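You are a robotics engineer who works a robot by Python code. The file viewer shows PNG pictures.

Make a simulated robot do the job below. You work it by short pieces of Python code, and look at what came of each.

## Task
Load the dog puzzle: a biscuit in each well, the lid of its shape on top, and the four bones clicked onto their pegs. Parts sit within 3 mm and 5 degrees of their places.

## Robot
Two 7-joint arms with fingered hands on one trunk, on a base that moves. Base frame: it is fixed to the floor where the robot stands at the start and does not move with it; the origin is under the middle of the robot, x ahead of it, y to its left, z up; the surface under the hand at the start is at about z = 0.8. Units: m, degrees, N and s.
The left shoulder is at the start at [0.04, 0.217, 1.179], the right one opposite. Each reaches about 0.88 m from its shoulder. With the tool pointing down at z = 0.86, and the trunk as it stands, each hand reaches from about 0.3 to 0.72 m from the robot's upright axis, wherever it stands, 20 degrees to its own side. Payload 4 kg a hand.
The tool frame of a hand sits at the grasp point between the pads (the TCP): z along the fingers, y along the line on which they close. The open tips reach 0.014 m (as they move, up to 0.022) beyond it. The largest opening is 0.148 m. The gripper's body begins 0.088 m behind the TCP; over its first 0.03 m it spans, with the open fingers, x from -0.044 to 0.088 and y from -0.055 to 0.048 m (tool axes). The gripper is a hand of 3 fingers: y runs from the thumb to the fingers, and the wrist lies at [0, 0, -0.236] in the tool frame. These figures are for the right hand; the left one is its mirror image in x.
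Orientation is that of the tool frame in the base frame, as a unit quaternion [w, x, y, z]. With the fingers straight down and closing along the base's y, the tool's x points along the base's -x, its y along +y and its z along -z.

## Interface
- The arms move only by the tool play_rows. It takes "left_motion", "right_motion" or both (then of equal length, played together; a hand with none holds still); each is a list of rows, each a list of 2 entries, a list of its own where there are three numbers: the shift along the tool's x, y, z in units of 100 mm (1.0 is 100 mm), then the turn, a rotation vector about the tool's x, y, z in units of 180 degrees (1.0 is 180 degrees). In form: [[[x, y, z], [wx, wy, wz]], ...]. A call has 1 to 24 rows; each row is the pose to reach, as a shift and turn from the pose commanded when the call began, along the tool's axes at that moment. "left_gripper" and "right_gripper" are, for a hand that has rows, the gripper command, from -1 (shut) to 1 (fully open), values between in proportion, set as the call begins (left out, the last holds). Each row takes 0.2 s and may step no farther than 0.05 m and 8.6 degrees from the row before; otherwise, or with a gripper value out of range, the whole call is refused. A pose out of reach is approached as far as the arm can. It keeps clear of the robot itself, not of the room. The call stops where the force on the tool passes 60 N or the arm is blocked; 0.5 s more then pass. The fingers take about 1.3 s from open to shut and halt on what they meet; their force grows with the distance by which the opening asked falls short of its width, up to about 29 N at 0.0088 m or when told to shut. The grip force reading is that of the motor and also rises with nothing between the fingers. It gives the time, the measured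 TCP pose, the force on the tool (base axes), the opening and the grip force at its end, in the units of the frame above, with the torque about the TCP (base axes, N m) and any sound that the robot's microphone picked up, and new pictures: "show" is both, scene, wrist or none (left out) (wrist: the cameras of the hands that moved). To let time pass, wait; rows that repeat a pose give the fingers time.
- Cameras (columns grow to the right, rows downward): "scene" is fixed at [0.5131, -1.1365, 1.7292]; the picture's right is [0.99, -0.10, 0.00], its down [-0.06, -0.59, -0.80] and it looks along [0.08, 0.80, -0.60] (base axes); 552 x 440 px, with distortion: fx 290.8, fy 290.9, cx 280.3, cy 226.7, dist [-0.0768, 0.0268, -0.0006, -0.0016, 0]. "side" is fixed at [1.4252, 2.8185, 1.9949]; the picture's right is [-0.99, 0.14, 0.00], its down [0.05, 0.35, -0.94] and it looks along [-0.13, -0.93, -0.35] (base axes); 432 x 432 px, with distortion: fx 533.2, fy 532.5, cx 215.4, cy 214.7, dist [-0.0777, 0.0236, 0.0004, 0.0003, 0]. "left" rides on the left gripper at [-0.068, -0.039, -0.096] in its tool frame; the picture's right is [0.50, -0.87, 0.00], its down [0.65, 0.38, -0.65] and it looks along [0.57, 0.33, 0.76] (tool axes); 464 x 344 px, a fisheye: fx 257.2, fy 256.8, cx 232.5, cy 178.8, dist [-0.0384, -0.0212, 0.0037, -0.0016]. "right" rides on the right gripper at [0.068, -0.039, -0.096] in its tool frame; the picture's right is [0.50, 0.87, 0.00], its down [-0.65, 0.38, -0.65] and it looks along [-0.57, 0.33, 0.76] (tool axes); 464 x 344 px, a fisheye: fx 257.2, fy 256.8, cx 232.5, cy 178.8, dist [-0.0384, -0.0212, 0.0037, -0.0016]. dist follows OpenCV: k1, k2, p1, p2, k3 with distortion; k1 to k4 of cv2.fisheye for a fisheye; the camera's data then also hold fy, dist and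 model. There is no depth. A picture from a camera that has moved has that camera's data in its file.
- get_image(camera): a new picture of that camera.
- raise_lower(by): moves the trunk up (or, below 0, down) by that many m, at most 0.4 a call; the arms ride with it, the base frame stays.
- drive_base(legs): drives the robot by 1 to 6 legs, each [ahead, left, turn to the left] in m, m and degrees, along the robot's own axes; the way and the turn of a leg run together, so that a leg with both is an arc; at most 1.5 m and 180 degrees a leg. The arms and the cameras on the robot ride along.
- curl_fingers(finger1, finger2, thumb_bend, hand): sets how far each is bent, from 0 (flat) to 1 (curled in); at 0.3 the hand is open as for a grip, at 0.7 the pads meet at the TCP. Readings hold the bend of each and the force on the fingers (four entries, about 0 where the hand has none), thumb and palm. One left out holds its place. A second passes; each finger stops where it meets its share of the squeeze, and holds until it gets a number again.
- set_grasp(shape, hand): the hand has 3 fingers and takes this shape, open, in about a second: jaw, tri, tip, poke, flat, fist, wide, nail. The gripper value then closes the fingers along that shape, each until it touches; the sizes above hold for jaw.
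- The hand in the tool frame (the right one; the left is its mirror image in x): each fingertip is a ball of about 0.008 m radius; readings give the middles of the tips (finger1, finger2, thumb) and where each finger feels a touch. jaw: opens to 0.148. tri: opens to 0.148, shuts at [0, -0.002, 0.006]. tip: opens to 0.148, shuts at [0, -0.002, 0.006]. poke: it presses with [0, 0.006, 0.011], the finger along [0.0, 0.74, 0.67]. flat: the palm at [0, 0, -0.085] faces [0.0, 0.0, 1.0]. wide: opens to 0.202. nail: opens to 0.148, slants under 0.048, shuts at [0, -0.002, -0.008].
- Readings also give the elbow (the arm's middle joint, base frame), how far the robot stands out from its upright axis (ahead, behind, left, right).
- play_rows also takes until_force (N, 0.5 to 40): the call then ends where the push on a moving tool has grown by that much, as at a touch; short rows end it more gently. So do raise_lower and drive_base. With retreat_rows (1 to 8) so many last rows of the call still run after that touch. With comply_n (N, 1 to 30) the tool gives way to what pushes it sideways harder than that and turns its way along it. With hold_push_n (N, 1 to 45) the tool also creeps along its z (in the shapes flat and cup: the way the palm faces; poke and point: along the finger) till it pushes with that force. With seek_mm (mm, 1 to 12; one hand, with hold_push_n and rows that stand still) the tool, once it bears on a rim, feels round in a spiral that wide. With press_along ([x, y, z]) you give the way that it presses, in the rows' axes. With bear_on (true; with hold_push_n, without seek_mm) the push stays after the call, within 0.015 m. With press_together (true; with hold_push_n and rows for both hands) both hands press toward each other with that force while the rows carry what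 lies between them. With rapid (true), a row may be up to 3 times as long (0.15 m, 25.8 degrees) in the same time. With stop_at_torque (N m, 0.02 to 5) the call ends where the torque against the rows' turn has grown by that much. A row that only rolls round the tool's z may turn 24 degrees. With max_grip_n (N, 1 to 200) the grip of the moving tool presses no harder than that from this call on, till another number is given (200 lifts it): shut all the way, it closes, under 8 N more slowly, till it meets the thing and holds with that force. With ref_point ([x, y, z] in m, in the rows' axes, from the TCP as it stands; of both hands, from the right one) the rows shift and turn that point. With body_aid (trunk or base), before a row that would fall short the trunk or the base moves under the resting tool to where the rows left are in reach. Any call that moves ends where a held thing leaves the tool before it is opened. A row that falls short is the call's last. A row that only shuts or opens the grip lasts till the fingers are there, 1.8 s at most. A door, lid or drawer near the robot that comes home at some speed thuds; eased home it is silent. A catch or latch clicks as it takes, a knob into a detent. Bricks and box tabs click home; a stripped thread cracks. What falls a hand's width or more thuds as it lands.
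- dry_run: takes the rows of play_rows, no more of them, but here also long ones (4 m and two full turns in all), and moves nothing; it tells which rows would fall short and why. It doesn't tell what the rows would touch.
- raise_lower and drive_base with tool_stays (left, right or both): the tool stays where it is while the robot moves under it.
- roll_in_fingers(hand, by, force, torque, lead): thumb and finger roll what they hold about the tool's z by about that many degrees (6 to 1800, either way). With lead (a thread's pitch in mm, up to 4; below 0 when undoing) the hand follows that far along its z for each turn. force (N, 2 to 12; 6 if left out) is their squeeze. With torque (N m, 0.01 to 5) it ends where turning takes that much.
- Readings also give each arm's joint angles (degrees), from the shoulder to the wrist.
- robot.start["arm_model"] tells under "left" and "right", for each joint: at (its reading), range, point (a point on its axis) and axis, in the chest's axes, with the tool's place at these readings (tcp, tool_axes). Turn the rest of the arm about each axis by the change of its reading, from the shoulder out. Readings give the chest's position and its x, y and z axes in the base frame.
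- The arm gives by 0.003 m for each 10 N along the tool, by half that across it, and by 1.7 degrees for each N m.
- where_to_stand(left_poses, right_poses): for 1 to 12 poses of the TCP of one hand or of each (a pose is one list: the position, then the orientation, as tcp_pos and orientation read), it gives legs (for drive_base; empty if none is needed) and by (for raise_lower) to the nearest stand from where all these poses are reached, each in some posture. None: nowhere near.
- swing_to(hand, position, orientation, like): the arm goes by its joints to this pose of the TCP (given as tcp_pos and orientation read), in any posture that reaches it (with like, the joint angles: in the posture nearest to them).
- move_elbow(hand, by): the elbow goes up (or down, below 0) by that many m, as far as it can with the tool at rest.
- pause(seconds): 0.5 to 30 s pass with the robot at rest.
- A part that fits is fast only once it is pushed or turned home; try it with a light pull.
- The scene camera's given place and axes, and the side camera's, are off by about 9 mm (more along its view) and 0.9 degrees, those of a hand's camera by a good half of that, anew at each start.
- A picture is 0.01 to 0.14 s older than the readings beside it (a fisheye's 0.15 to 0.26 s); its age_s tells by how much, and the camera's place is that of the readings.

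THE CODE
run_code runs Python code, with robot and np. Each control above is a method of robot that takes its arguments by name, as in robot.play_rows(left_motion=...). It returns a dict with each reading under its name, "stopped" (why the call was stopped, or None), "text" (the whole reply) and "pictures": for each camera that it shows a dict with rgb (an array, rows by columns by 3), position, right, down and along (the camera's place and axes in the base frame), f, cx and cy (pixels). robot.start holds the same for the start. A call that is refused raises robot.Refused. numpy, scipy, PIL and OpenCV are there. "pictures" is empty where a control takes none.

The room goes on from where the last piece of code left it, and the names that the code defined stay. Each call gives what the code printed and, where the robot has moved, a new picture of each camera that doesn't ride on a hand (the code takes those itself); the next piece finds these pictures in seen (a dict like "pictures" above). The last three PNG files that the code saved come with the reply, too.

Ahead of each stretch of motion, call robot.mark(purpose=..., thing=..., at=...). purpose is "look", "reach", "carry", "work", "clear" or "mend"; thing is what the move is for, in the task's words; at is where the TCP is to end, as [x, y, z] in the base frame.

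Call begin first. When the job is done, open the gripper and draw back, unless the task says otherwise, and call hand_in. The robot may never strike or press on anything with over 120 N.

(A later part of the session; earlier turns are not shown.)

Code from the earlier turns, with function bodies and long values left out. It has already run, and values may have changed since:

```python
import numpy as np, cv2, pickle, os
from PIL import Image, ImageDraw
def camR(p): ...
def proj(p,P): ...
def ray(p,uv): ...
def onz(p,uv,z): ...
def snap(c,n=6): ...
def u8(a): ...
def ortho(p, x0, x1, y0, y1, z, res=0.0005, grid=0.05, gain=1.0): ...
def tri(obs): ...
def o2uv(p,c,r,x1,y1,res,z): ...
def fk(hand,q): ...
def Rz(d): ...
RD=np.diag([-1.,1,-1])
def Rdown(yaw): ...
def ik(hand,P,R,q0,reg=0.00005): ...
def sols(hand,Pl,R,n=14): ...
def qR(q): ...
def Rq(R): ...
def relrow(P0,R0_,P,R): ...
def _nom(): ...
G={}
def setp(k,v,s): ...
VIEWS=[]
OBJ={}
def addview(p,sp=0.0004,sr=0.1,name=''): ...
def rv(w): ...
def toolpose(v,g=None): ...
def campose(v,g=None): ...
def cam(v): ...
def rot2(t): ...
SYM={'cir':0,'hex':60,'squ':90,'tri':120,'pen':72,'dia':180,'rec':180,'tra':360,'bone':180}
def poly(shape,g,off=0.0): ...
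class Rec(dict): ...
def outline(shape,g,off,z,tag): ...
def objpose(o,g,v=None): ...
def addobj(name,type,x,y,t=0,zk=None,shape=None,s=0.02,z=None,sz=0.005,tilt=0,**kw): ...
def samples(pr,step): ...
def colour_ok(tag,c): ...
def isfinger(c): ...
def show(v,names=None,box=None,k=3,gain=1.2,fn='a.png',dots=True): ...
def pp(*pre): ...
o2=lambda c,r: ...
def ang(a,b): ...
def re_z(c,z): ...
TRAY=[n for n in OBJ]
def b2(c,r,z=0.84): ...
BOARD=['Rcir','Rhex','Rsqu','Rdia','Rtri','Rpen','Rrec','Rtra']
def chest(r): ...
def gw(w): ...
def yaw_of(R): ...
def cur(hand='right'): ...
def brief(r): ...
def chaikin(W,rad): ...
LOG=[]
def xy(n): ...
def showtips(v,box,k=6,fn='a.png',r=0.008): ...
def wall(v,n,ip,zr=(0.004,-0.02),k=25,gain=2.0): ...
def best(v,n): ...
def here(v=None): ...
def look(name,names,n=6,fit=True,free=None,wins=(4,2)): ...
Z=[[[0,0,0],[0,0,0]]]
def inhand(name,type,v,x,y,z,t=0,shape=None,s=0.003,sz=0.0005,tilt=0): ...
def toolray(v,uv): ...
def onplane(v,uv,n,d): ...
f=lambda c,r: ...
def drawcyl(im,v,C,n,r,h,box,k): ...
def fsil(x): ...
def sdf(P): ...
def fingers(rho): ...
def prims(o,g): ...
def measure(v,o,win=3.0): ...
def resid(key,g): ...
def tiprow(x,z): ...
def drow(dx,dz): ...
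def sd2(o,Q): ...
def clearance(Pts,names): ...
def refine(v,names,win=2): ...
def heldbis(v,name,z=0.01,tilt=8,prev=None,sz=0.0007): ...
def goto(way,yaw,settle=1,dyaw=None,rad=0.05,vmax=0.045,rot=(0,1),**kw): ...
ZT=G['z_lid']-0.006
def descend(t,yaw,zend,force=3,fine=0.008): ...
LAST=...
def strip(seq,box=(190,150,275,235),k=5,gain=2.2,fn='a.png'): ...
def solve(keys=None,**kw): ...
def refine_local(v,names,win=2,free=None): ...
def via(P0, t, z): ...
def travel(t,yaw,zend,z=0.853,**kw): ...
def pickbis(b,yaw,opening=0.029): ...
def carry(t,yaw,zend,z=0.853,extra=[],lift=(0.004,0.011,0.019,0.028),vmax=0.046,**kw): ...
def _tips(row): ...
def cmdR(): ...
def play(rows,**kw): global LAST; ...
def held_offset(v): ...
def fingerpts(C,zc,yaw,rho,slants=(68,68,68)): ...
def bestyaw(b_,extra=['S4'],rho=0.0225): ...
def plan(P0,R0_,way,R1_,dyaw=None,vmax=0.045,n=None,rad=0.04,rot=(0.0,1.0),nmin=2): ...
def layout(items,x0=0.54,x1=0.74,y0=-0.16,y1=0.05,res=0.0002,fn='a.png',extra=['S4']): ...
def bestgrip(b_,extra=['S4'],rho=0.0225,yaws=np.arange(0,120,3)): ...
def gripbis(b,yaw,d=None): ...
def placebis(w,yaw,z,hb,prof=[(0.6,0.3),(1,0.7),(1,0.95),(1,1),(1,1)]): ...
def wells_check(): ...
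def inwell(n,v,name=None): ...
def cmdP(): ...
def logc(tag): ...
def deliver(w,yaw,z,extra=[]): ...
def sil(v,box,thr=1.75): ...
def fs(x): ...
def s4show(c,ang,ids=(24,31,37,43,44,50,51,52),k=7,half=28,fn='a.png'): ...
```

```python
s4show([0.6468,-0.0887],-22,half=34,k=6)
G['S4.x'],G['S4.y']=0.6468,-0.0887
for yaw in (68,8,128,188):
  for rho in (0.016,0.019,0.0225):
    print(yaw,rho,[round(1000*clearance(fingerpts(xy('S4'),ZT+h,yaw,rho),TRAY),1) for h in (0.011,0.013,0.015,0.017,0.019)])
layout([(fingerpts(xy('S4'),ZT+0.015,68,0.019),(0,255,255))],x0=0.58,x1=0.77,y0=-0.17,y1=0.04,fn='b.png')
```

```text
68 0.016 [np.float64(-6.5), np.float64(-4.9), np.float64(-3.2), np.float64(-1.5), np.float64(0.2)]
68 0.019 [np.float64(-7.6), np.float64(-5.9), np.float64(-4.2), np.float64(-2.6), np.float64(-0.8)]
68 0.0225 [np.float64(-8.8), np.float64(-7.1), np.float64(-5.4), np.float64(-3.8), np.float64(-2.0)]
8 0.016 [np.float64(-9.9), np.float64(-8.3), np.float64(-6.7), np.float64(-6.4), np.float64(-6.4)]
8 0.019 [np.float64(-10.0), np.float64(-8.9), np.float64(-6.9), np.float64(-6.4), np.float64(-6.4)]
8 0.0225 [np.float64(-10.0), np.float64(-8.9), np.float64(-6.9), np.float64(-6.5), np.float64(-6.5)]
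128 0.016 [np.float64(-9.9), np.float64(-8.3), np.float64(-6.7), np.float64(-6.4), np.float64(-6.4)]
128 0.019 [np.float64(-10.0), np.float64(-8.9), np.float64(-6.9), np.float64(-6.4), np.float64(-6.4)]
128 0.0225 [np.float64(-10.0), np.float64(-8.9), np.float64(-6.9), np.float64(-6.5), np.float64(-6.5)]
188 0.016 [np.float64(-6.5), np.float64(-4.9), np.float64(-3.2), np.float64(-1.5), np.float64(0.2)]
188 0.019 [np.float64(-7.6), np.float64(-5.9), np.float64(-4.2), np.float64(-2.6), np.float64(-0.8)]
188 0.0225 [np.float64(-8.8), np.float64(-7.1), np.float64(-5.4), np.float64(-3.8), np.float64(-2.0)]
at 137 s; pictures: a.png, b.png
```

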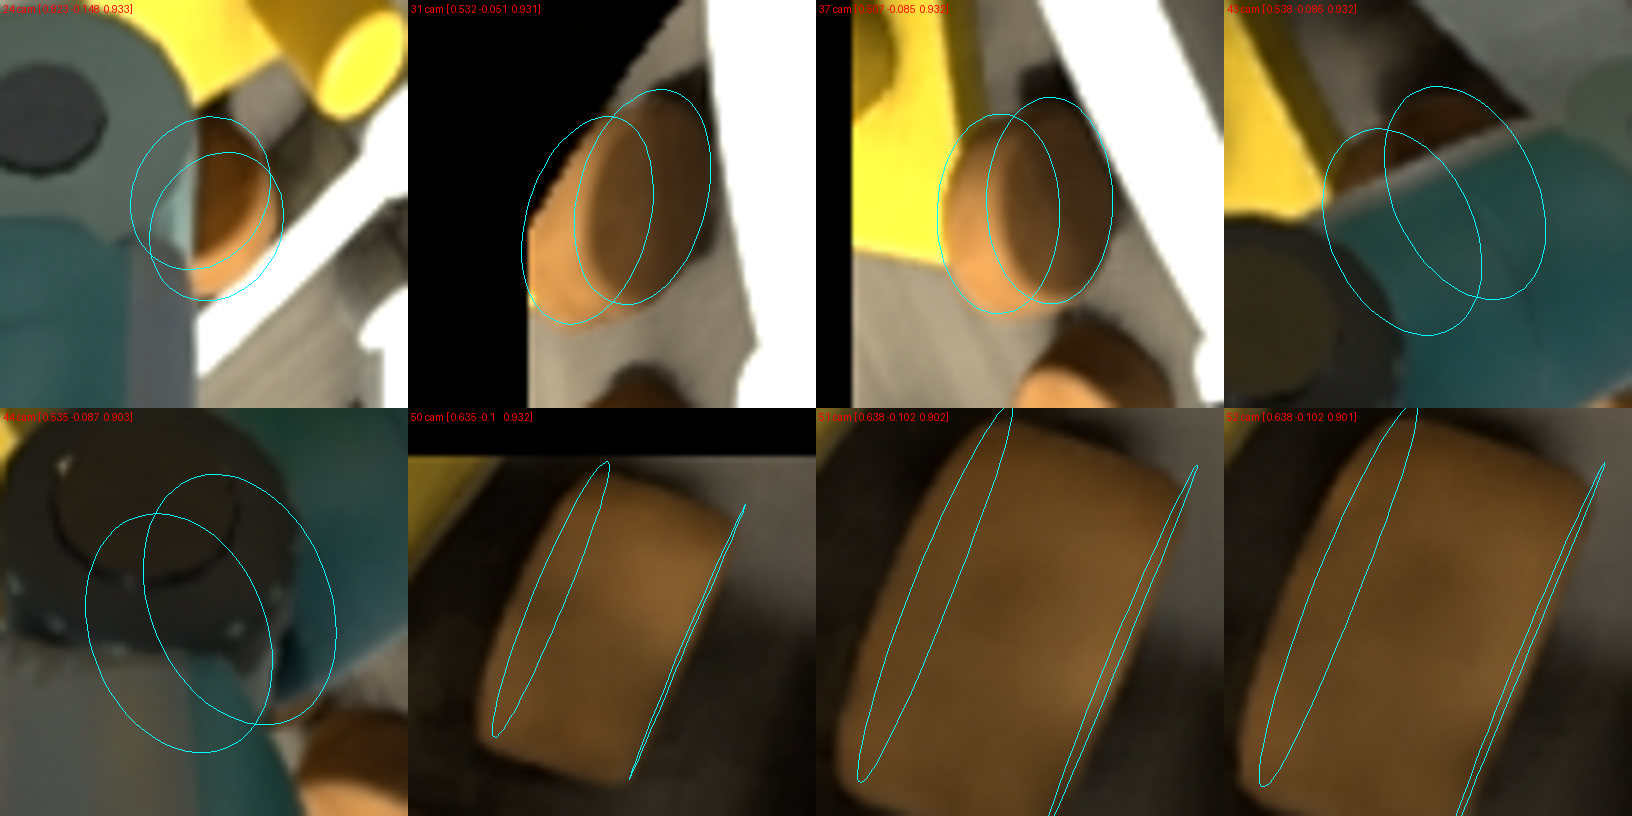

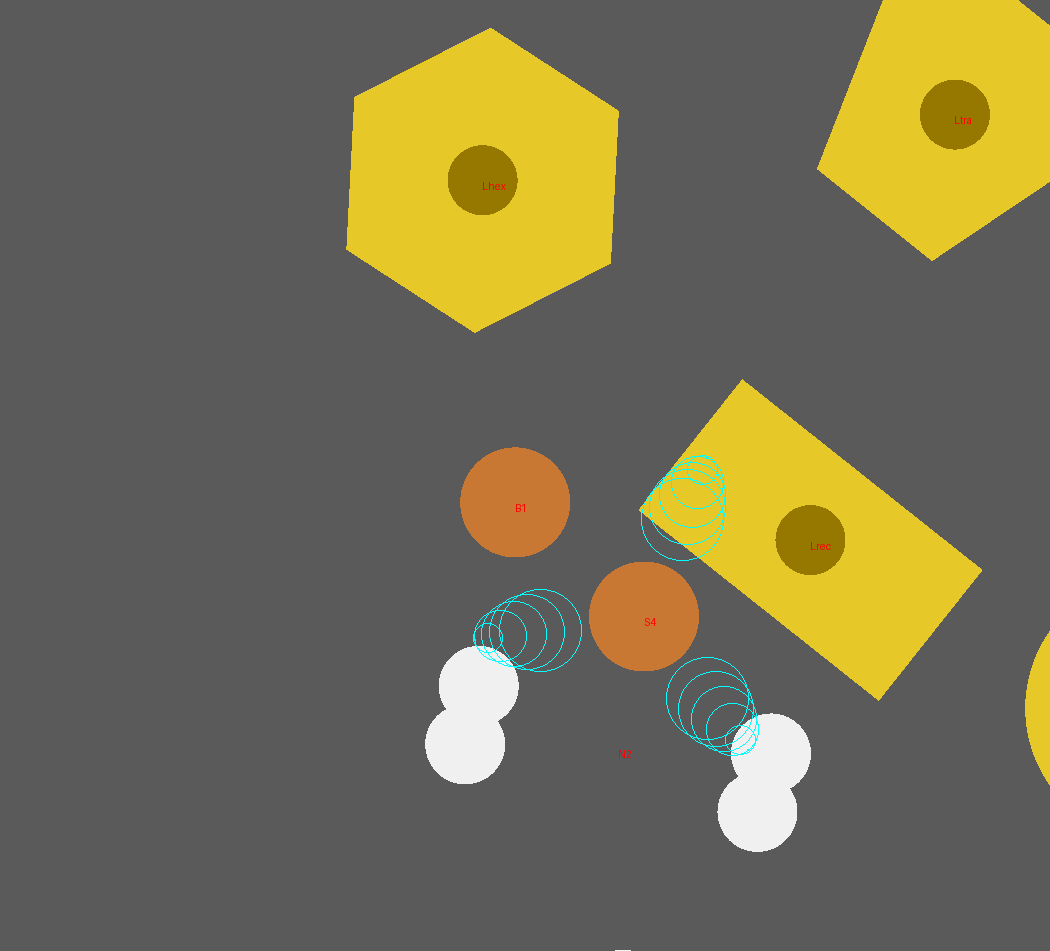

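```python
print(LAST['right_fingertips'],LAST['right_width'])
for r_ in LOG[-12:]: print(round(r_['time_s'],1),r_['right_width'],r_['right_fingertips'],r_['right_finger forces'])
def fpts3(Ptcp,R,rho,zc=0.008,slants=(68,68,68)):
    L=fingerpts(np.zeros(2),zc,0,rho,slants); return Ptcp+L@(R@RD).T
aS=-22; eS=np.array([np.cos(np.radians(aS)),np.sin(np.radians(aS)),0]); lS=np.cross([0,0,1],eS)
def s4pose(th,hf,u0=0.0028):
    R=rv(lS*np.radians(th))@Rdown(aS+90); up=(R@RD)[:,2]
    c=np.r_[xy('S4'),ZT+hf-0.0078*np.sin(np.radians(th))]-u0*eS   # middle of the tips
    return c-0.008*up,R
for th in (8,12,16,20):
    for hf in (0.018,0.019,0.020,0.021):
        P,R=s4pose(th,hf); print(th,hf,P.round(4),[[round(1000*clearance(fpts3(P,R,rho),[n]),1) for n in ('N2','Lrec','B1')] for rho in (0.0225,0.019,0.0155)])
```

```text
[[0.0203, 0.0108, -0.0081], [-0.0194, 0.0104, -0.0073], [-0.0003, -0.0231, -0.0079]] 0.0274
109.5 0.0284 [[0.0193, 0.0106, -0.0078], [-0.0185, 0.0108, -0.0072], [0.0001, -0.0217, -0.0084]] [0.5, 0.7, 0.0, 0.0, 1.2, 0.0]
111.3 0.0229 [[0.0152, 0.0093, -0.0104], [-0.0147, 0.0083, -0.0101], [0.0, -0.0183, -0.0102]] [3.7, 2.8, 0.1, 0.1, 5.3, 0.1]
116.9 0.0226 [[0.0148, 0.0082, -0.0108], [-0.0147, 0.0083, -0.0101], [0.0, -0.0183, -0.0102]] [3.5, 2.6, 0.0, 0.1, 3.3, 0.1]
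118.0 0.0226 [[0.0148, 0.0082, -0.0108], [-0.0147, 0.0083, -0.0101], [-0.0001, -0.0189, -0.0096]] [3.2, 2.3, 0.0, 0.0, 3.1, 0.0]
118.6 0.0224 [[0.0146, 0.0078, -0.0105], [-0.0147, 0.0073, -0.0104], [-0.0001, -0.0189, -0.0096]] [2.4, 2.1, 0.0, 0.0, 2.4, 0.0]
119.9 0.0286 [[0.0198, 0.0108, -0.0082], [-0.0192, 0.0111, -0.0085], [-0.0002, -0.0215, -0.0083]] [0.0, 0.1, 0.0, 0.1, 0.0, 0.0]
124.9 0.0287 [[0.0198, 0.0108, -0.0082], [-0.0193, 0.011, -0.0081], [-0.0002, -0.0215, -0.0083]] [0.0, 0.1, 0.1, 0.1, 0.0, 0.0]
127.4 0.0288 [[0.0198, 0.0108, -0.0082], [-0.0193, 0.011, -0.0081], [0.001, -0.0225, -0.0079]] [0.6, 0.0, 0.1, 0.1, 1.2, 0.0]
129.2 0.0225 [[0.0149, 0.0078, -0.0098], [-0.015, 0.008, -0.0099], [-0.0004, -0.0173, -0.0105]] [4.2, 3.1, 0.0, 0.0, 4.0, 0.1]
135.1 0.0199 [[0.0162, 0.009, -0.0084], [-0.0161, 0.0086, -0.0081], [0.0003, -0.018, -0.008]] [0.7, 0.9, 0.0, 0.0, 0.9, 0.0]
136.2 0.0207 [[0.0162, 0.009, -0.0084], [-0.0156, 0.0097, -0.0089], [0.0003, -0.018, -0.008]] [0.8, 0.9, 0.1, 0.0, 0.9, 0.1]
137.2 0.0274 [[0.0203, 0.0108, -0.0081], [-0.0194, 0.0104, -0.0073], [-0.0003, -0.0231, -0.0079]] [0.0, 0.0, 0.0, 0.0, 0.0, 0.1]
8 0.018 [ 0.6432 -0.0872  0.8204] [[np.float64(-3.2), np.float64(-1.8), np.float64(9.9)], [np.float64(-2.8), np.float64(-1.3), np.float64(9.7)], [np.float64(-1.7), np.float64(-0.6), np.float64(9.8)]]
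8 0.019 [ 0.6432 -0.0872  0.8214] [[np.float64(-2.2), np.float64(-0.8), np.float64(10.4)], [np.float64(-1.9), np.float64(-0.3), np.float64(10.1)], [np.float64(-1.0), np.float64(0.4), np.float64(10.2)]]
8 0.02 [ 0.6432 -0.0872  0.8224] [[np.float64(-1.3), np.float64(0.2), np.float64(10.9)], [np.float64(-1.0), np.float64(0.7), np.float64(10.7)], [np.float64(-0.2), np.float64(1.4), np.float64(10.7)]]
8 0.021 [ 0.6432 -0.0872  0.8234] [[np.float64(-0.3), np.float64(1.2), np.float64(11.5)], [np.float64(-0.0), np.float64(1.7), np.float64(11.2)], [np.float64(0.7), np.float64(2.3), np.float64(11.3)]]
12 0.018 [ 0.6427 -0.087   0.8199] [[np.float64(-2.9), np.float64(-4.0), np.float64(9.9)], [np.float64(-2.5), np.float64(-3.3), np.float64(9.6)], [np.float64(-1.6), np.float64(-2.3), np.float64(9.7)]]
12 0.019 [ 0.6427 -0.087   0.8209] [[np.float64(-1.9), np.float64(-3.0), np.float64(10.4)], [np.float64(-1.6), np.float64(-2.3), np.float64(10.1)], [np.float64(-0.8), np.float64(-1.3), np.float64(10.2)]]
12 0.02 [ 0.6427 -0.087   0.8219] [[np.float64(-0.9), np.float64(-2.0), np.float64(11.0)], [np.float64(-0.7), np.float64(-1.3), np.float64(10.6)], [np.float64(-0.0), np.float64(-0.3), np.float64(10.7)]]
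12 0.021 [ 0.6427 -0.087   0.8229] [[np.float64(0.1), np.float64(-1.0), np.float64(11.5)], [np.float64(0.2), np.float64(-0.3), np.float64(11.2)], [np.float64(0.8), np.float64(0.7), np.float64(11.2)]]
16 0.018 [ 0.6422 -0.0868  0.8196] [[np.float64(-2.6), np.float64(-6.2), np.float64(9.8)], [np.float64(-2.3), np.float64(-5.3), np.float64(9.5)], [np.float64(-1.4), np.float64(-4.0), np.float64(9.6)]]
16 0.019 [ 0.6422 -0.0868  0.8206] [[np.float64(-1.6), np.float64(-5.2), np.float64(10.4)], [np.float64(-1.4), np.float64(-4.3), np.float64(10.0)], [np.float64(-0.7), np.float64(-3.0), np.float64(10.0)]]
16 0.02 [ 0.6422 -0.0868  0.8216] [[np.float64(-0.6), np.float64(-4.2), np.float64(10.9)], [np.float64(-0.5), np.float64(-3.3), np.float64(10.6)], [np.float64(0.1), np.float64(-2.0), np.float64(10.6)]]
16 0.021 [ 0.6422 -0.0868  0.8226] [[np.float64(0.4), np.float64(-3.2), np.float64(11.5)], [np.float64(0.4), np.float64(-2.3), np.float64(11.1)], [np.float64(1.0), np.float64(-1.0), np.float64(11.1)]]
20 0.018 [ 0.6417 -0.0866  0.8192] [[np.float64(-2.2), np.float64(-8.4), np.float64(9.7)], [np.float64(-2.0), np.float64(-7.2), np.float64(9.4)], [np.float64(-1.2), np.float64(-5.9), np.float64(9.4)]]
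20 0.019 [ 0.6417 -0.0866  0.8202] [[np.float64(-1.3), np.float64(-7.4), np.float64(10.3)], [np.float64(-1.1), np.float64(-6.2), np.float64(9.9)], [np.float64(-0.5), np.float64(-4.9), np.float64(9.9)]]
20 0.02 [ 0.6417 -0.0866  0.8212] [[np.float64(-0.3), np.float64(-6.4), np.float64(10.8)], [np.float64(-0.2), np.float64(-5.2), np.float64(10.4)], [np.float64(0.3), np.float64(-3.9), np.float64(10.4)]]
20 0.021 [ 0.6417 -0.0866  0.8222] [[np.float64(0.7), np.float64(-5.4), np.float64(11.4)], [np.float64(0.7), np.float64(-4.2), np.float64(11.0)], [np.float64(1.1), np.float64(-2.9), np.float64(11.0)]]
at 137 s; pictures: none, as the robot has not moved
```

```python
PS,RS=s4pose(8,0.0208); print(PS)
robot.mark(purpose='mend',thing='biscuit standing on its edge',at=[float(x) for x in PS])
r=travel(PS[:2],RS,0.843,z=0.855,vmax=0.048)
v=look('S4 hover',TRAY,wins=(6,4,2)); refine_local(v,TRAY); print(here()[0],PS)
def s4one(v,c,ang,box=(150,110,310,250),k=8,fn='a.png',z=None):
    n=np.array([np.cos(np.radians(ang)),np.sin(np.radians(ang)),0]); C=np.r_[c,ZT+0.011 if z is None else z]
    im=Image.fromarray(u8(v['p']['rgb']*1.8)).crop(box).resize(((box[2]-box[0])*k,(box[3]-box[1])*k),Image.BICUBIC)
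    drawcyl(im,v,C-0.005*n,n,0.011,0.010,box,k); im.save(fn)
s4one(v,xy('S4'),-22)
show(v,TRAY,None,3,fn='b.png',dots=False)
```

```text
[ 0.64317157 -0.08723402  0.8231874 ]
stopped None; time_s 141.8; tcp_pos [0.644, -0.0895, 0.8431]; ft_force [0.3, -0.3, 0.0]; moment [-0.01, 0.02, 0.01]; width 0.0275; gripper_force 0.2; finger forces [0.0, 0.0, 0.0, 0.0, 0.0, 0.0]; fingertips [[0.0203, 0.0108, -0.0081], [-0.0194, 0.0104, -0.0073], [-0.0003, -0.0231, -0.0079]]; joint angles [68.0, 40.6, -75.2, 97.8, -134.9, 111.7, 58.7]; yaw 67.76 chest z 1.1799
   > right joints allow a turn about the tool's z of: [130.0, -240.0]
n 810 median|r| 0.226 >1px 0.063
[ 0.64273434 -0.0867424   0.84323617] [ 0.64317157 -0.08723402  0.8231874 ]
at 142 s; pictures: scene, side, a.png, b.png
```

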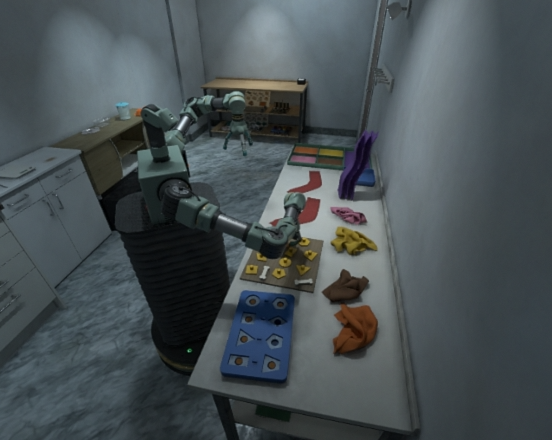

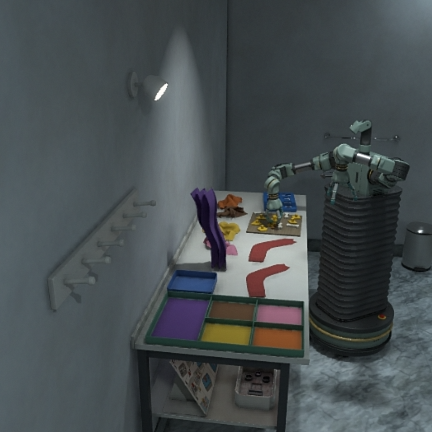

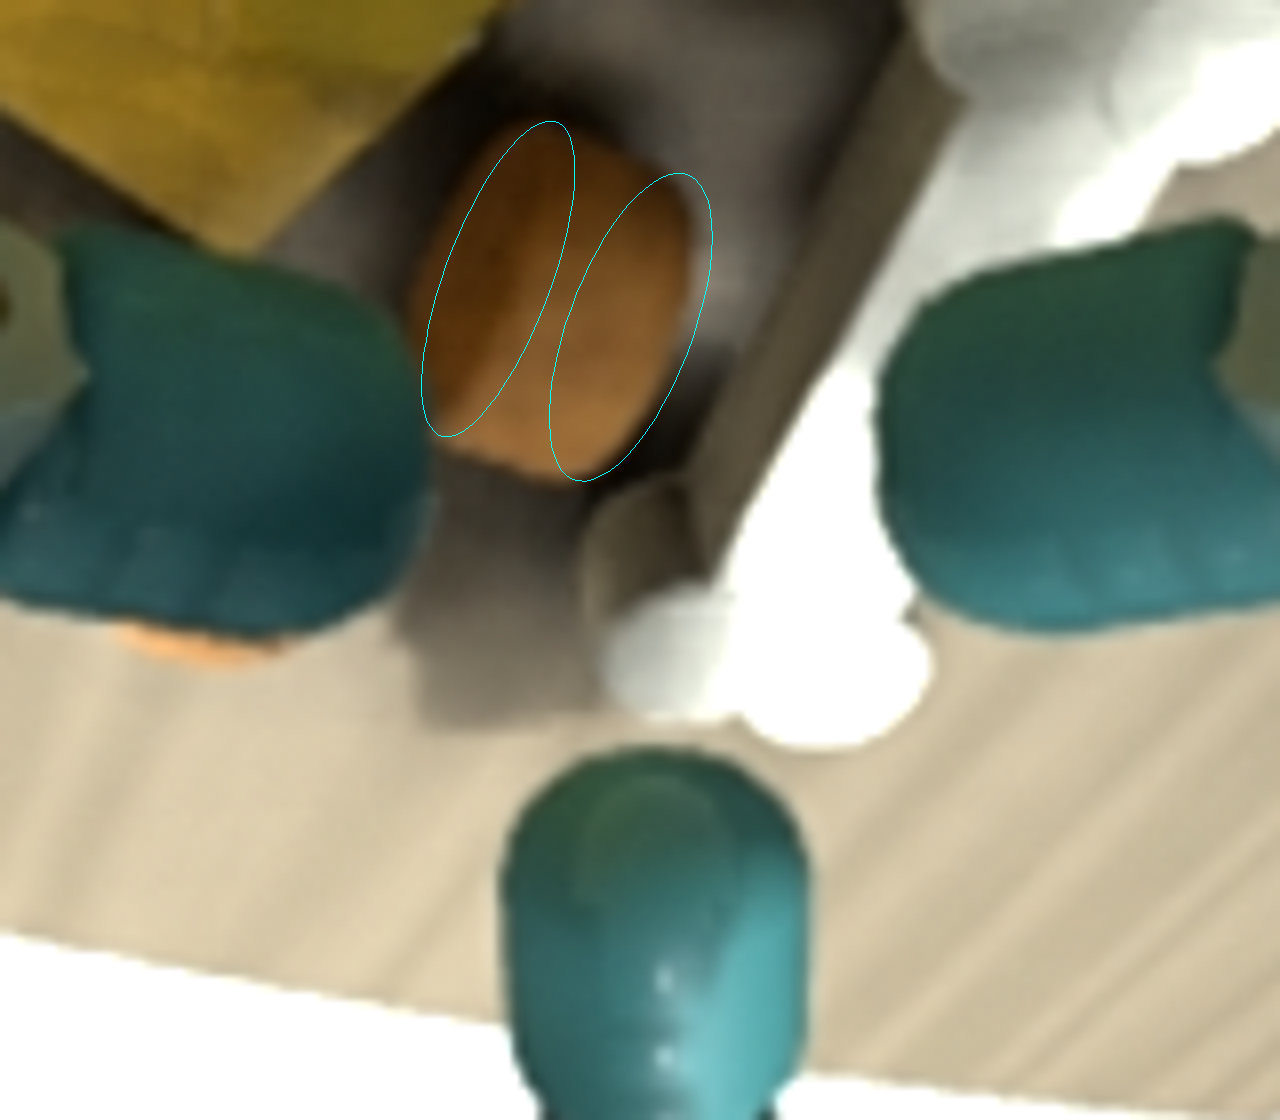

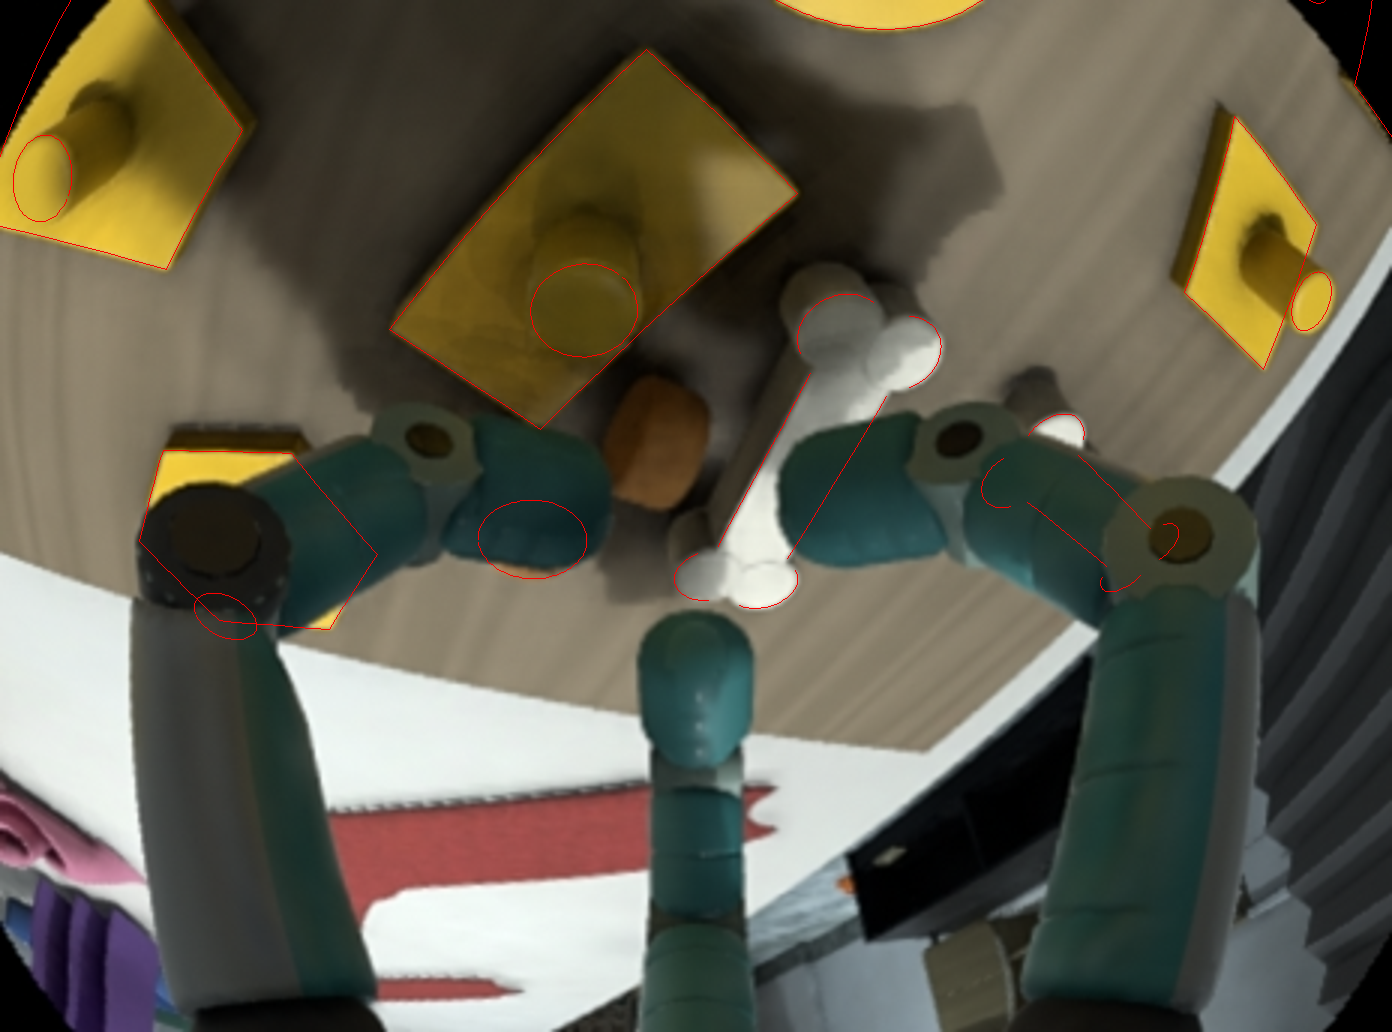

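```python
print(onz(cam(v),np.array([[330,670],[630,718],[930,750],[1100,620]])/3.,ZT).round(3))
G['S4.x'],G['S4.y']=0.6477,-0.089
PS,RS=s4pose(8,0.0202); print(PS)
r=descend(PS[:2],RS,PS[2],force=2.5)
v=look('S4 low',TRAY,wins=(6,4,2)); print(here()[0],PS)
s4one(v,xy('S4'),-22)
```

```text
[[ 0.727 -0.004  0.811]
 [ 0.643  0.018  0.811]
 [ 0.534  0.052  0.811]
 [ 0.498 -0.019  0.811]]
[ 0.64407157 -0.08753402  0.8225874 ]
stopped None; time_s 143.6; tcp_pos [0.6435, -0.0889, 0.8223]; ft_force [0.0, 0.4, 0.2]; moment [-0.01, -0.02, 0.0]; width 0.0275; gripper_force 0.0; finger forces [0.1, 0.0, 0.0, 0.0, 0.1, 0.0]; fingertips [[0.0203, 0.0108, -0.0081], [-0.0194, 0.0104, -0.0073], [-0.0003, -0.0231, -0.0079]]; joint angles [65.8, 40.3, -75.4, 96.4, -135.6, 109.4, 58.6]; yaw 67.76 chest z 1.1799
   > right joints allow a turn about the tool's z of: [130.0, -240.0]
n 802 median|r| 0.231 >1px 0.09
[ 0.64391547 -0.08934454  0.82387603] [ 0.64407157 -0.08753402  0.8225874 ]
at 144 s; pictures: scene, side, a.png
```

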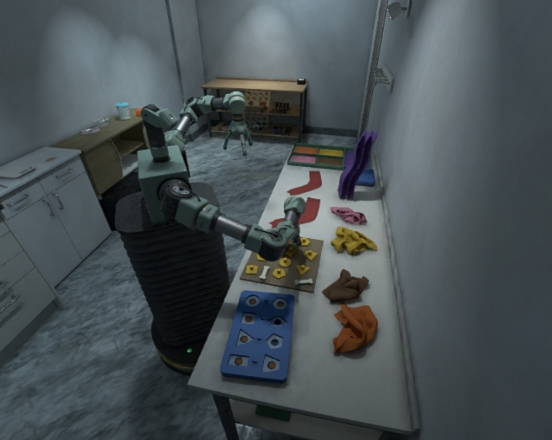

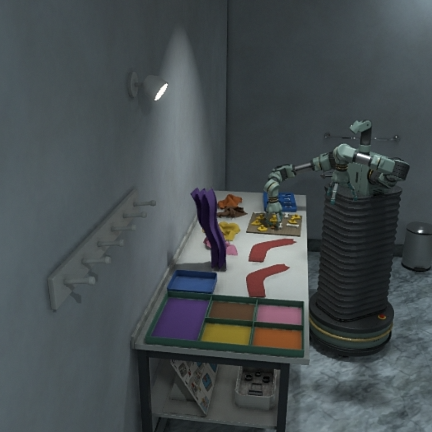

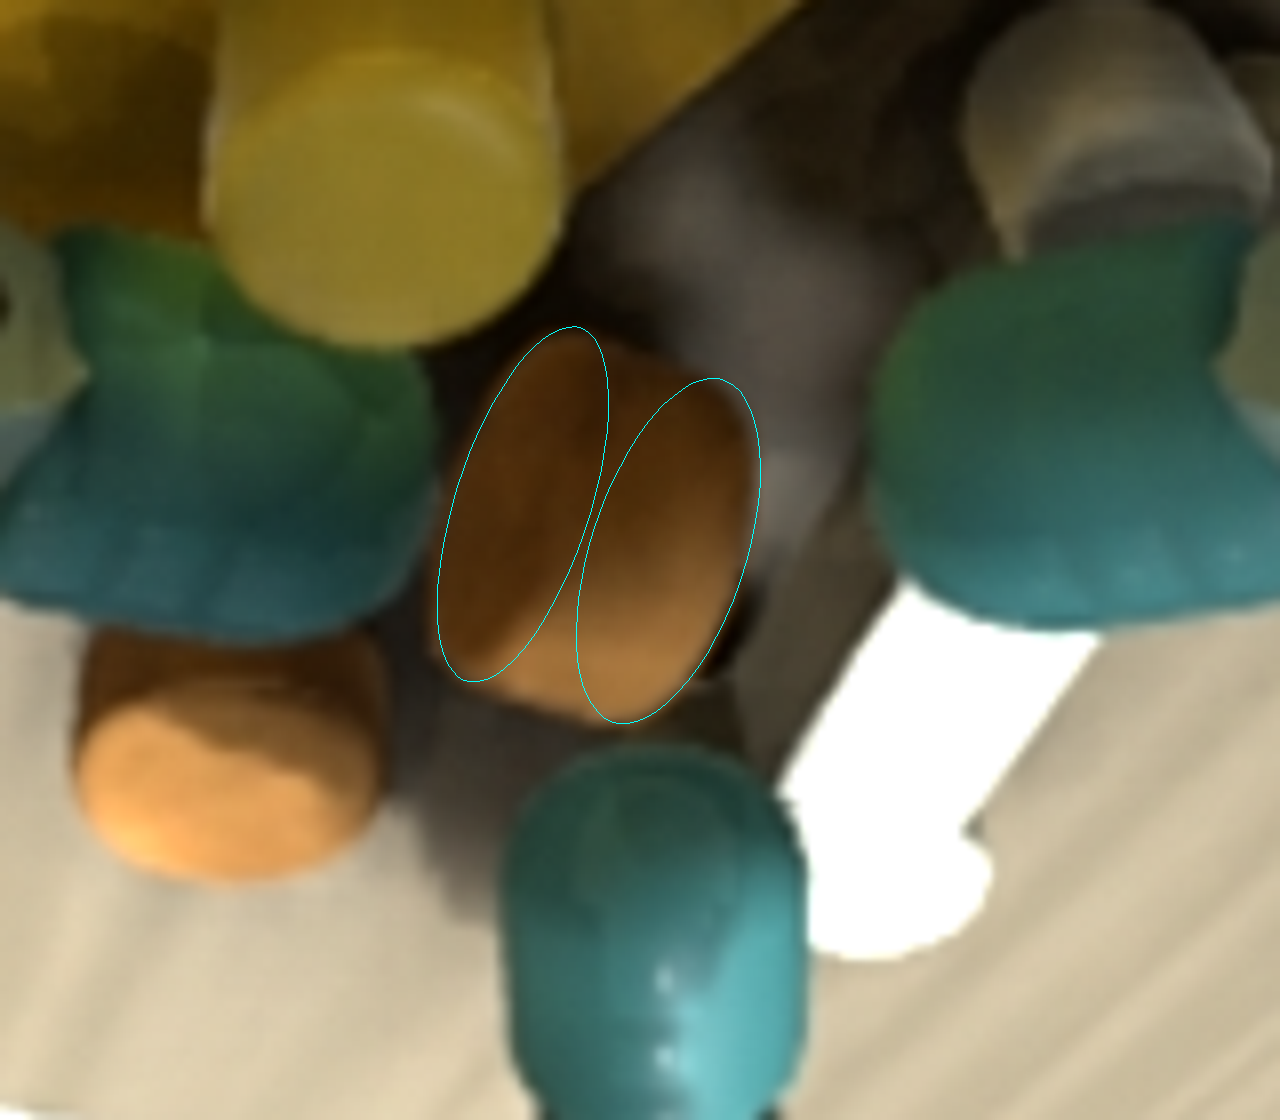

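```python
P0,Rr=here(); T=PS+[0.0002,0.0001,-0.0010]
r=play([relrow(P0,Rr,P0+(T-P0)*u,Rr) for u in (0.6,1,1)],until_force=2)
v=look('S4 low2',TRAY,wins=(4,2)); print(here()[0],T)
if np.linalg.norm((here()[0]-T)[:2])<0.0013:
    r=play(Z*2,right_gripper=gw(0.0125))
    v=look('S4 grip',TRAY,wins=(4,2)); print(here()[0])
s4one(v,xy('S4'),-22)
```

```text
stopped None; time_s 144.3; tcp_pos [0.6443, -0.087, 0.8205]; ft_force [-0.3, -1.6, 1.9]; moment [-0.04, 0.02, 0.03]; width 0.0275; gripper_force 0.1; finger forces [1.7, 0.1, 0.0, 0.1, 0.1, 0.0]; fingertips [[0.0203, 0.0108, -0.0081], [-0.0194, 0.0104, -0.0073], [-0.0003, -0.0231, -0.0079]]; joint angles [65.7, 39.9, -75.5, 95.8, -135.6, 109.2, 58.5]; yaw 67.76 chest z 1.1799
   > right_touch: [[0.0159, 0.0149, -0.0013], -, -]
   > right joints allow a turn about the tool's z of: [130.0, -240.0]
n 771 median|r| 0.28 >1px 0.077
[ 0.64474952 -0.08795976  0.82116546] [ 0.64427157 -0.08743402  0.8215874 ]
stopped None; time_s 145.9; tcp_pos [0.6437, -0.0863, 0.8208]; ft_force [0.5, 0.1, 0.0]; moment [0.02, 0.01, -0.03]; width 0.0147; gripper_force 10.2; finger forces [8.3, 8.6, 0.0, 0.0, 8.3, 0.0]; fingertips [[0.0125, 0.0084, -0.0084], [-0.0129, 0.0073, -0.0099], [0.0003, -0.0139, -0.0085]]; joint angles [65.7, 39.9, -75.5, 95.9, -135.7, 109.2, 58.6]; yaw 67.76 chest z 1.1799
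   > left_mean force: [0.01, -0.09, -0.29]
   > right_mean force: [-0.01, -0.16, 0.35]
   > right_touch: [[0.0106, 0.0016, -0.0026], [-0.0102, 0.0015, -0.0021], [0.0025, -0.0082, -0.0027]]
   > right joints allow a turn about the tool's z of: [130.0, -240.0]
n 737 median|r| 0.267 >1px 0.107
[ 0.6445088  -0.08747951  0.82000884]
at 146 s; pictures: scene, side, a.png
```

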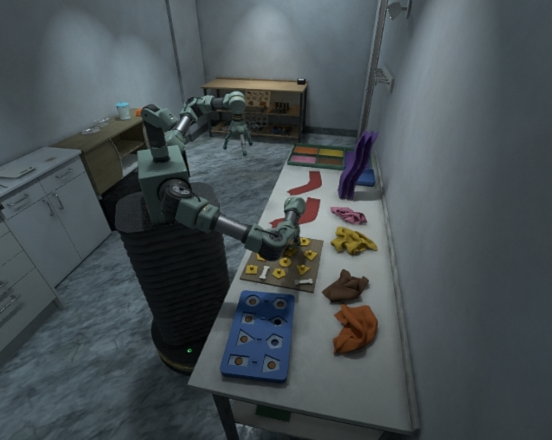

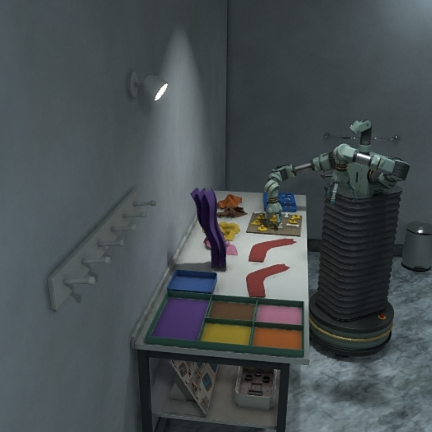

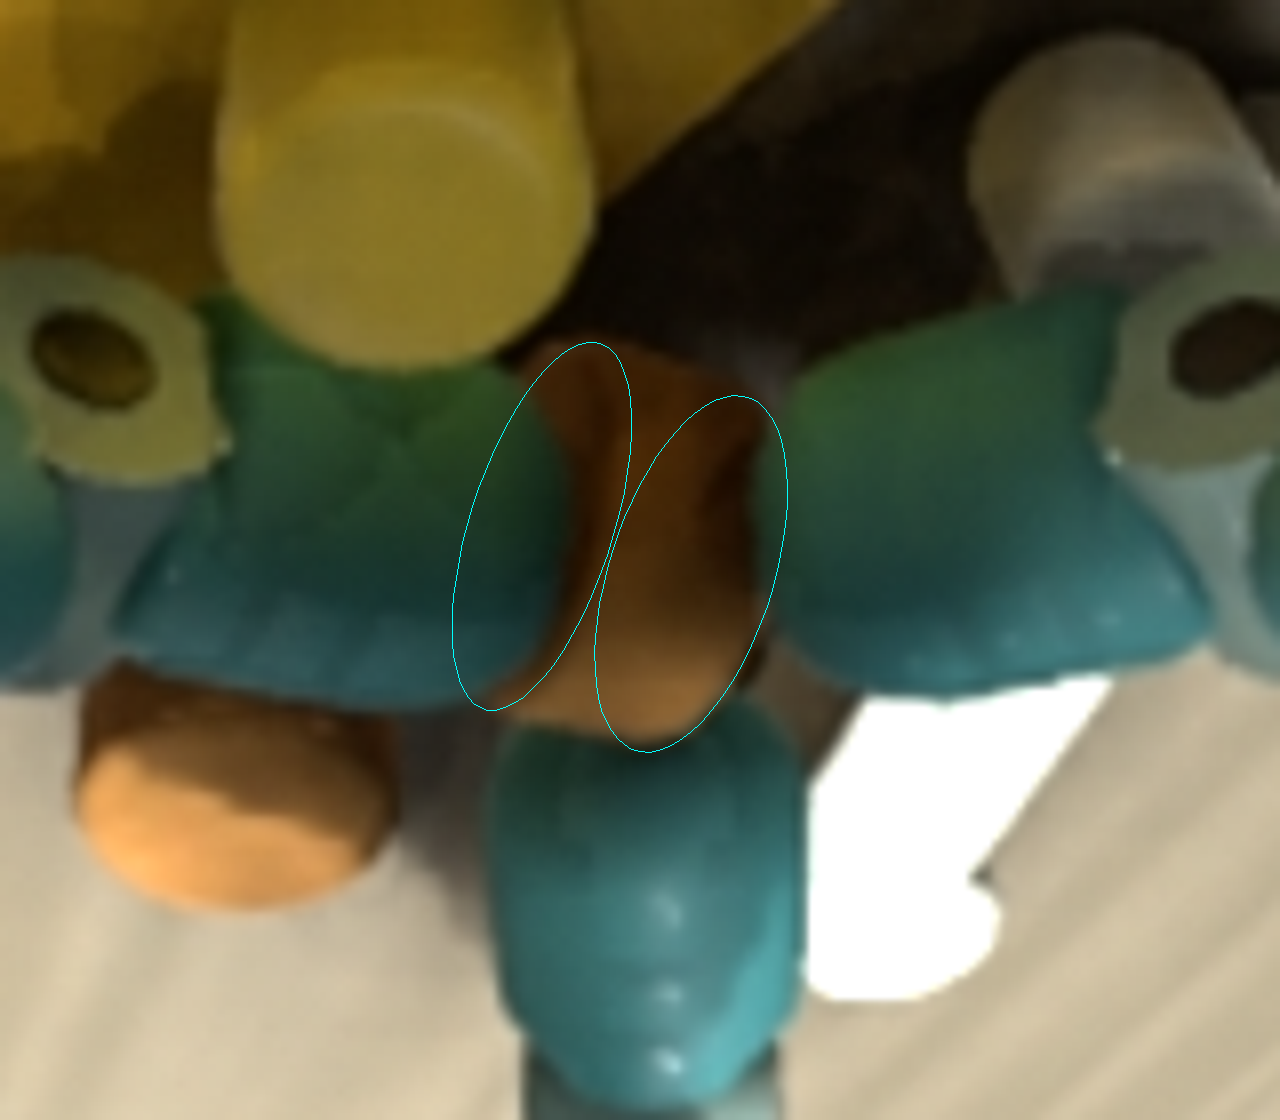

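```python
P0,Rr=here(); piv0=np.r_[xy('S4'),ZT]-0.005*eS+0.0005*eS
piv1=np.array([0.6462,-0.0175,ZT+0.0015])
def pivpose(pv,th):
    Q=rv(lS*np.radians(th)); return pv+Q@(P0-piv0),Q@Rr
prof=[(0,0.005,0),(0.01,0.012,-1),(0.1,0.016,-5),(0.32,0.017,-12),(0.6,0.017,-19.5),(0.84,0.015,-27),(0.97,0.010,-33),(1,0.005,-36),(1,0.002,-36),(1,0.002,-36)]
rows=[]
for u,h,th in prof:
    pv=piv0+(piv1-piv0)*u; pv[2]=ZT+h; P,R=pivpose(pv,th); rows.append(relrow(P0,Rr,P,R))
    F=fpts3(P,R,0.015); print(round(1000*clearance(F,TRAY),1),round(1000*(F[:,2].min()-ZT-0.0095),1),end=' | ')
Pend,Rend=P,R
tx=robot.dry_run(right_motion=rows)['text']; print(tx[:200])
if tx.startswith('every row'):
    robot.mark(purpose='mend',thing='biscuit standing on its edge',at=[float(x) for x in Pend])
    r=play(rows)
    v=look('S4 tilted',TRAY,wins=(6,4,2)); print(here()[0],Pend)
    show(v,TRAY,None,3,gain=1.5,fn='b.png',dots=False)
```

```text
3.0 10.4 | 9.0 17.7 | 11.5 23.0 | 11.2 24.2 | 9.7 22.8 | 8.0 19.1 | 6.4 12.6 | 4.7 6.8 | 3.8 3.8 | 3.8 3.8 | every row is in reach
right fingertips at the last pose, as now bent (base frame): [[0.626, -0.023, 0.826], [0.637, 0.001, 0.826], [0.649, -0.018, 0.836]]
stopped None; time_s 148.3; tcp_pos [0.641, -0.0154, 0.8221]; ft_force [0.1, 1.4, 0.3]; moment [-0.01, 0.0, 0.0]; width 0.0146; gripper_force 8.1; finger forces [6.4, 5.2, 0.1, 0.1, 5.7, 0.1]; fingertips [[0.0125, 0.0084, -0.0084], [-0.0122, 0.0072, -0.0097], [-0.0001, -0.0151, -0.0097]]; joint angles [81.7, 21.8, -107.4, 108.8, -162.4, 112.5, 96.2]; yaw 68.00 chest z 1.178
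   > right_touch: [[0.0119, 0.0009, -0.002], [-0.0092, 0.002, -0.0029], [0.0035, -0.0083, -0.0038]]
   > right joints allow a turn about the tool's z of: [70.0, -300.0]
n 505 median|r| 0.19 >1px 0.016
[ 0.6425094  -0.01542375  0.82197653] [ 0.64231472 -0.01569908  0.82093484]
at 148 s; pictures: scene, side, b.png
```

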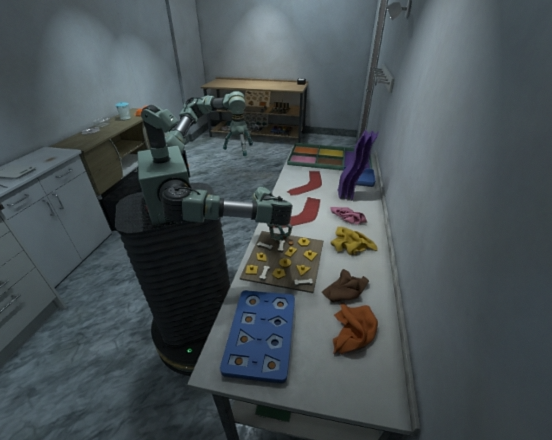

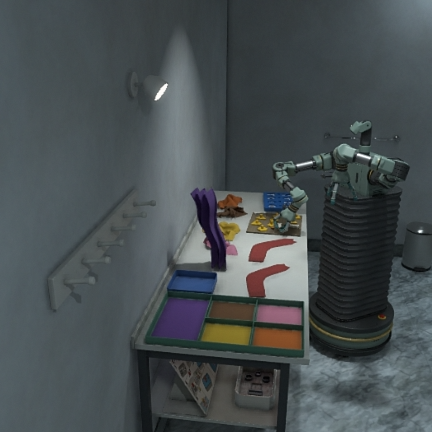

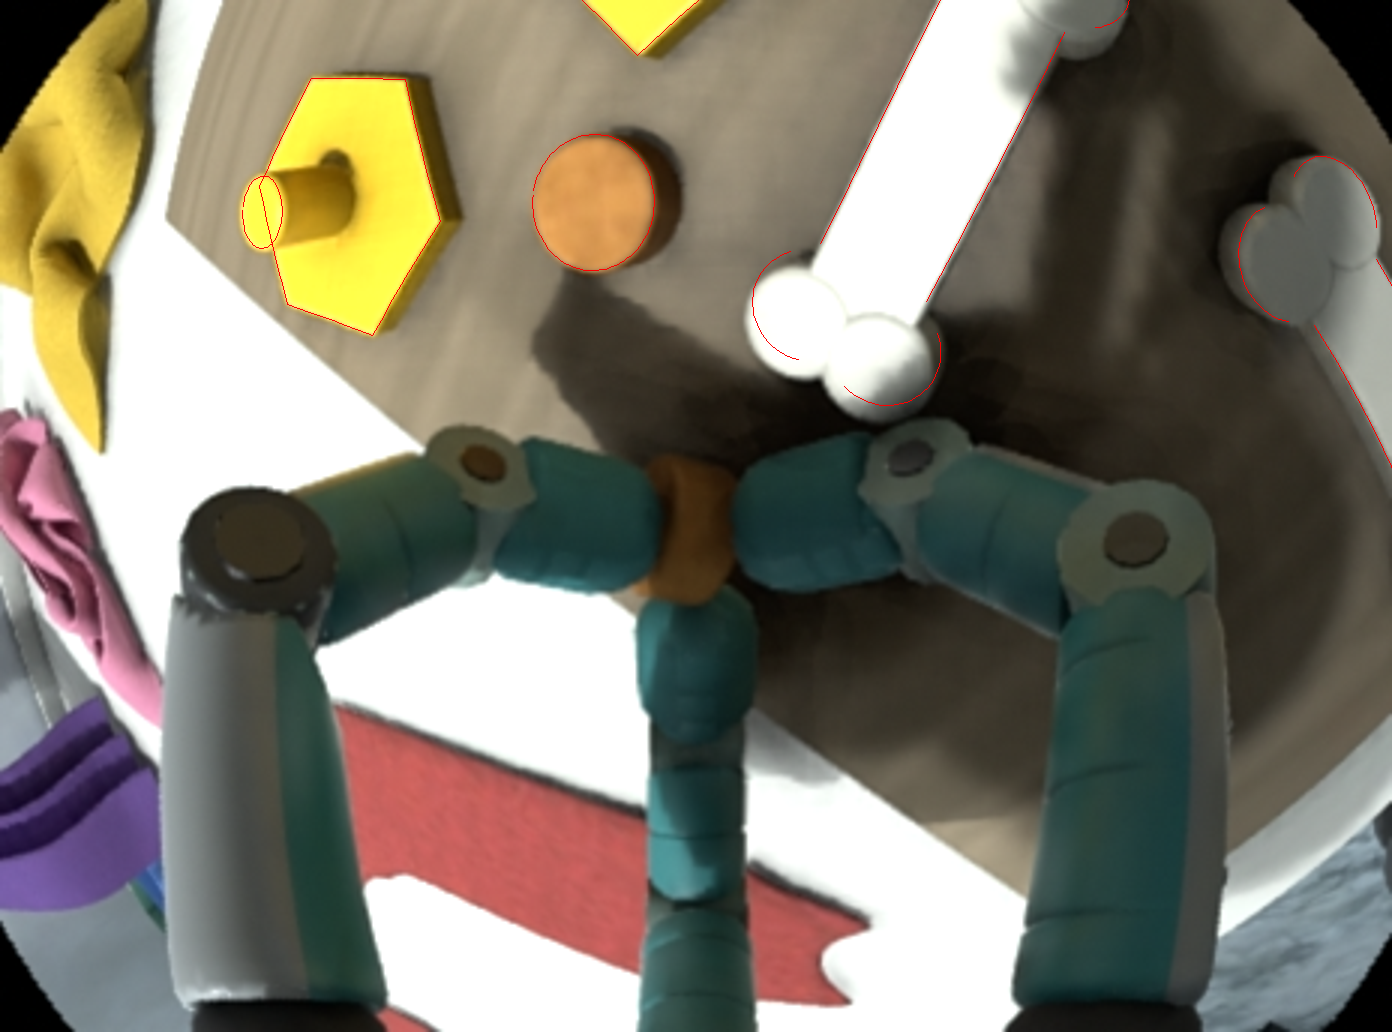

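```python
r=play(Z,right_gripper=gw(0.035))
v=look('S4 released',TRAY,wins=(6,4,2)); refine_local(v,TRAY); print(here()[0])
show(v,TRAY,None,3,gain=1.8,fn='b.png',dots=False)
```

```text
stopped None; time_s 149.5; tcp_pos [0.6408, -0.0154, 0.8217]; ft_force [-0.8, -0.2, -0.3]; moment [0.01, -0.03, -0.02]; width 0.0328; gripper_force 0.1; finger forces [0.1, 0.0, 0.1, 0.1, 0.0, 0.0]; fingertips [[0.0222, 0.0124, -0.0092], [-0.021, 0.0129, -0.0074], [-0.0001, -0.0264, -0.0082]]; joint angles [81.6, 21.9, -107.3, 108.8, -162.5, 112.4, 96.2]; yaw 68.00 chest z 1.178
   > left_mean force: [-0.06, -0.04, 0.02]
   > right_mean force: [-0.23, -0.13, 0.05]
   > right joints allow a turn about the tool's z of: [70.0, -300.0]
n 509 median|r| 0.214 >1px 0.026
[ 0.64207706 -0.01523509  0.82161157]
at 150 s; pictures: scene, side, b.png
```

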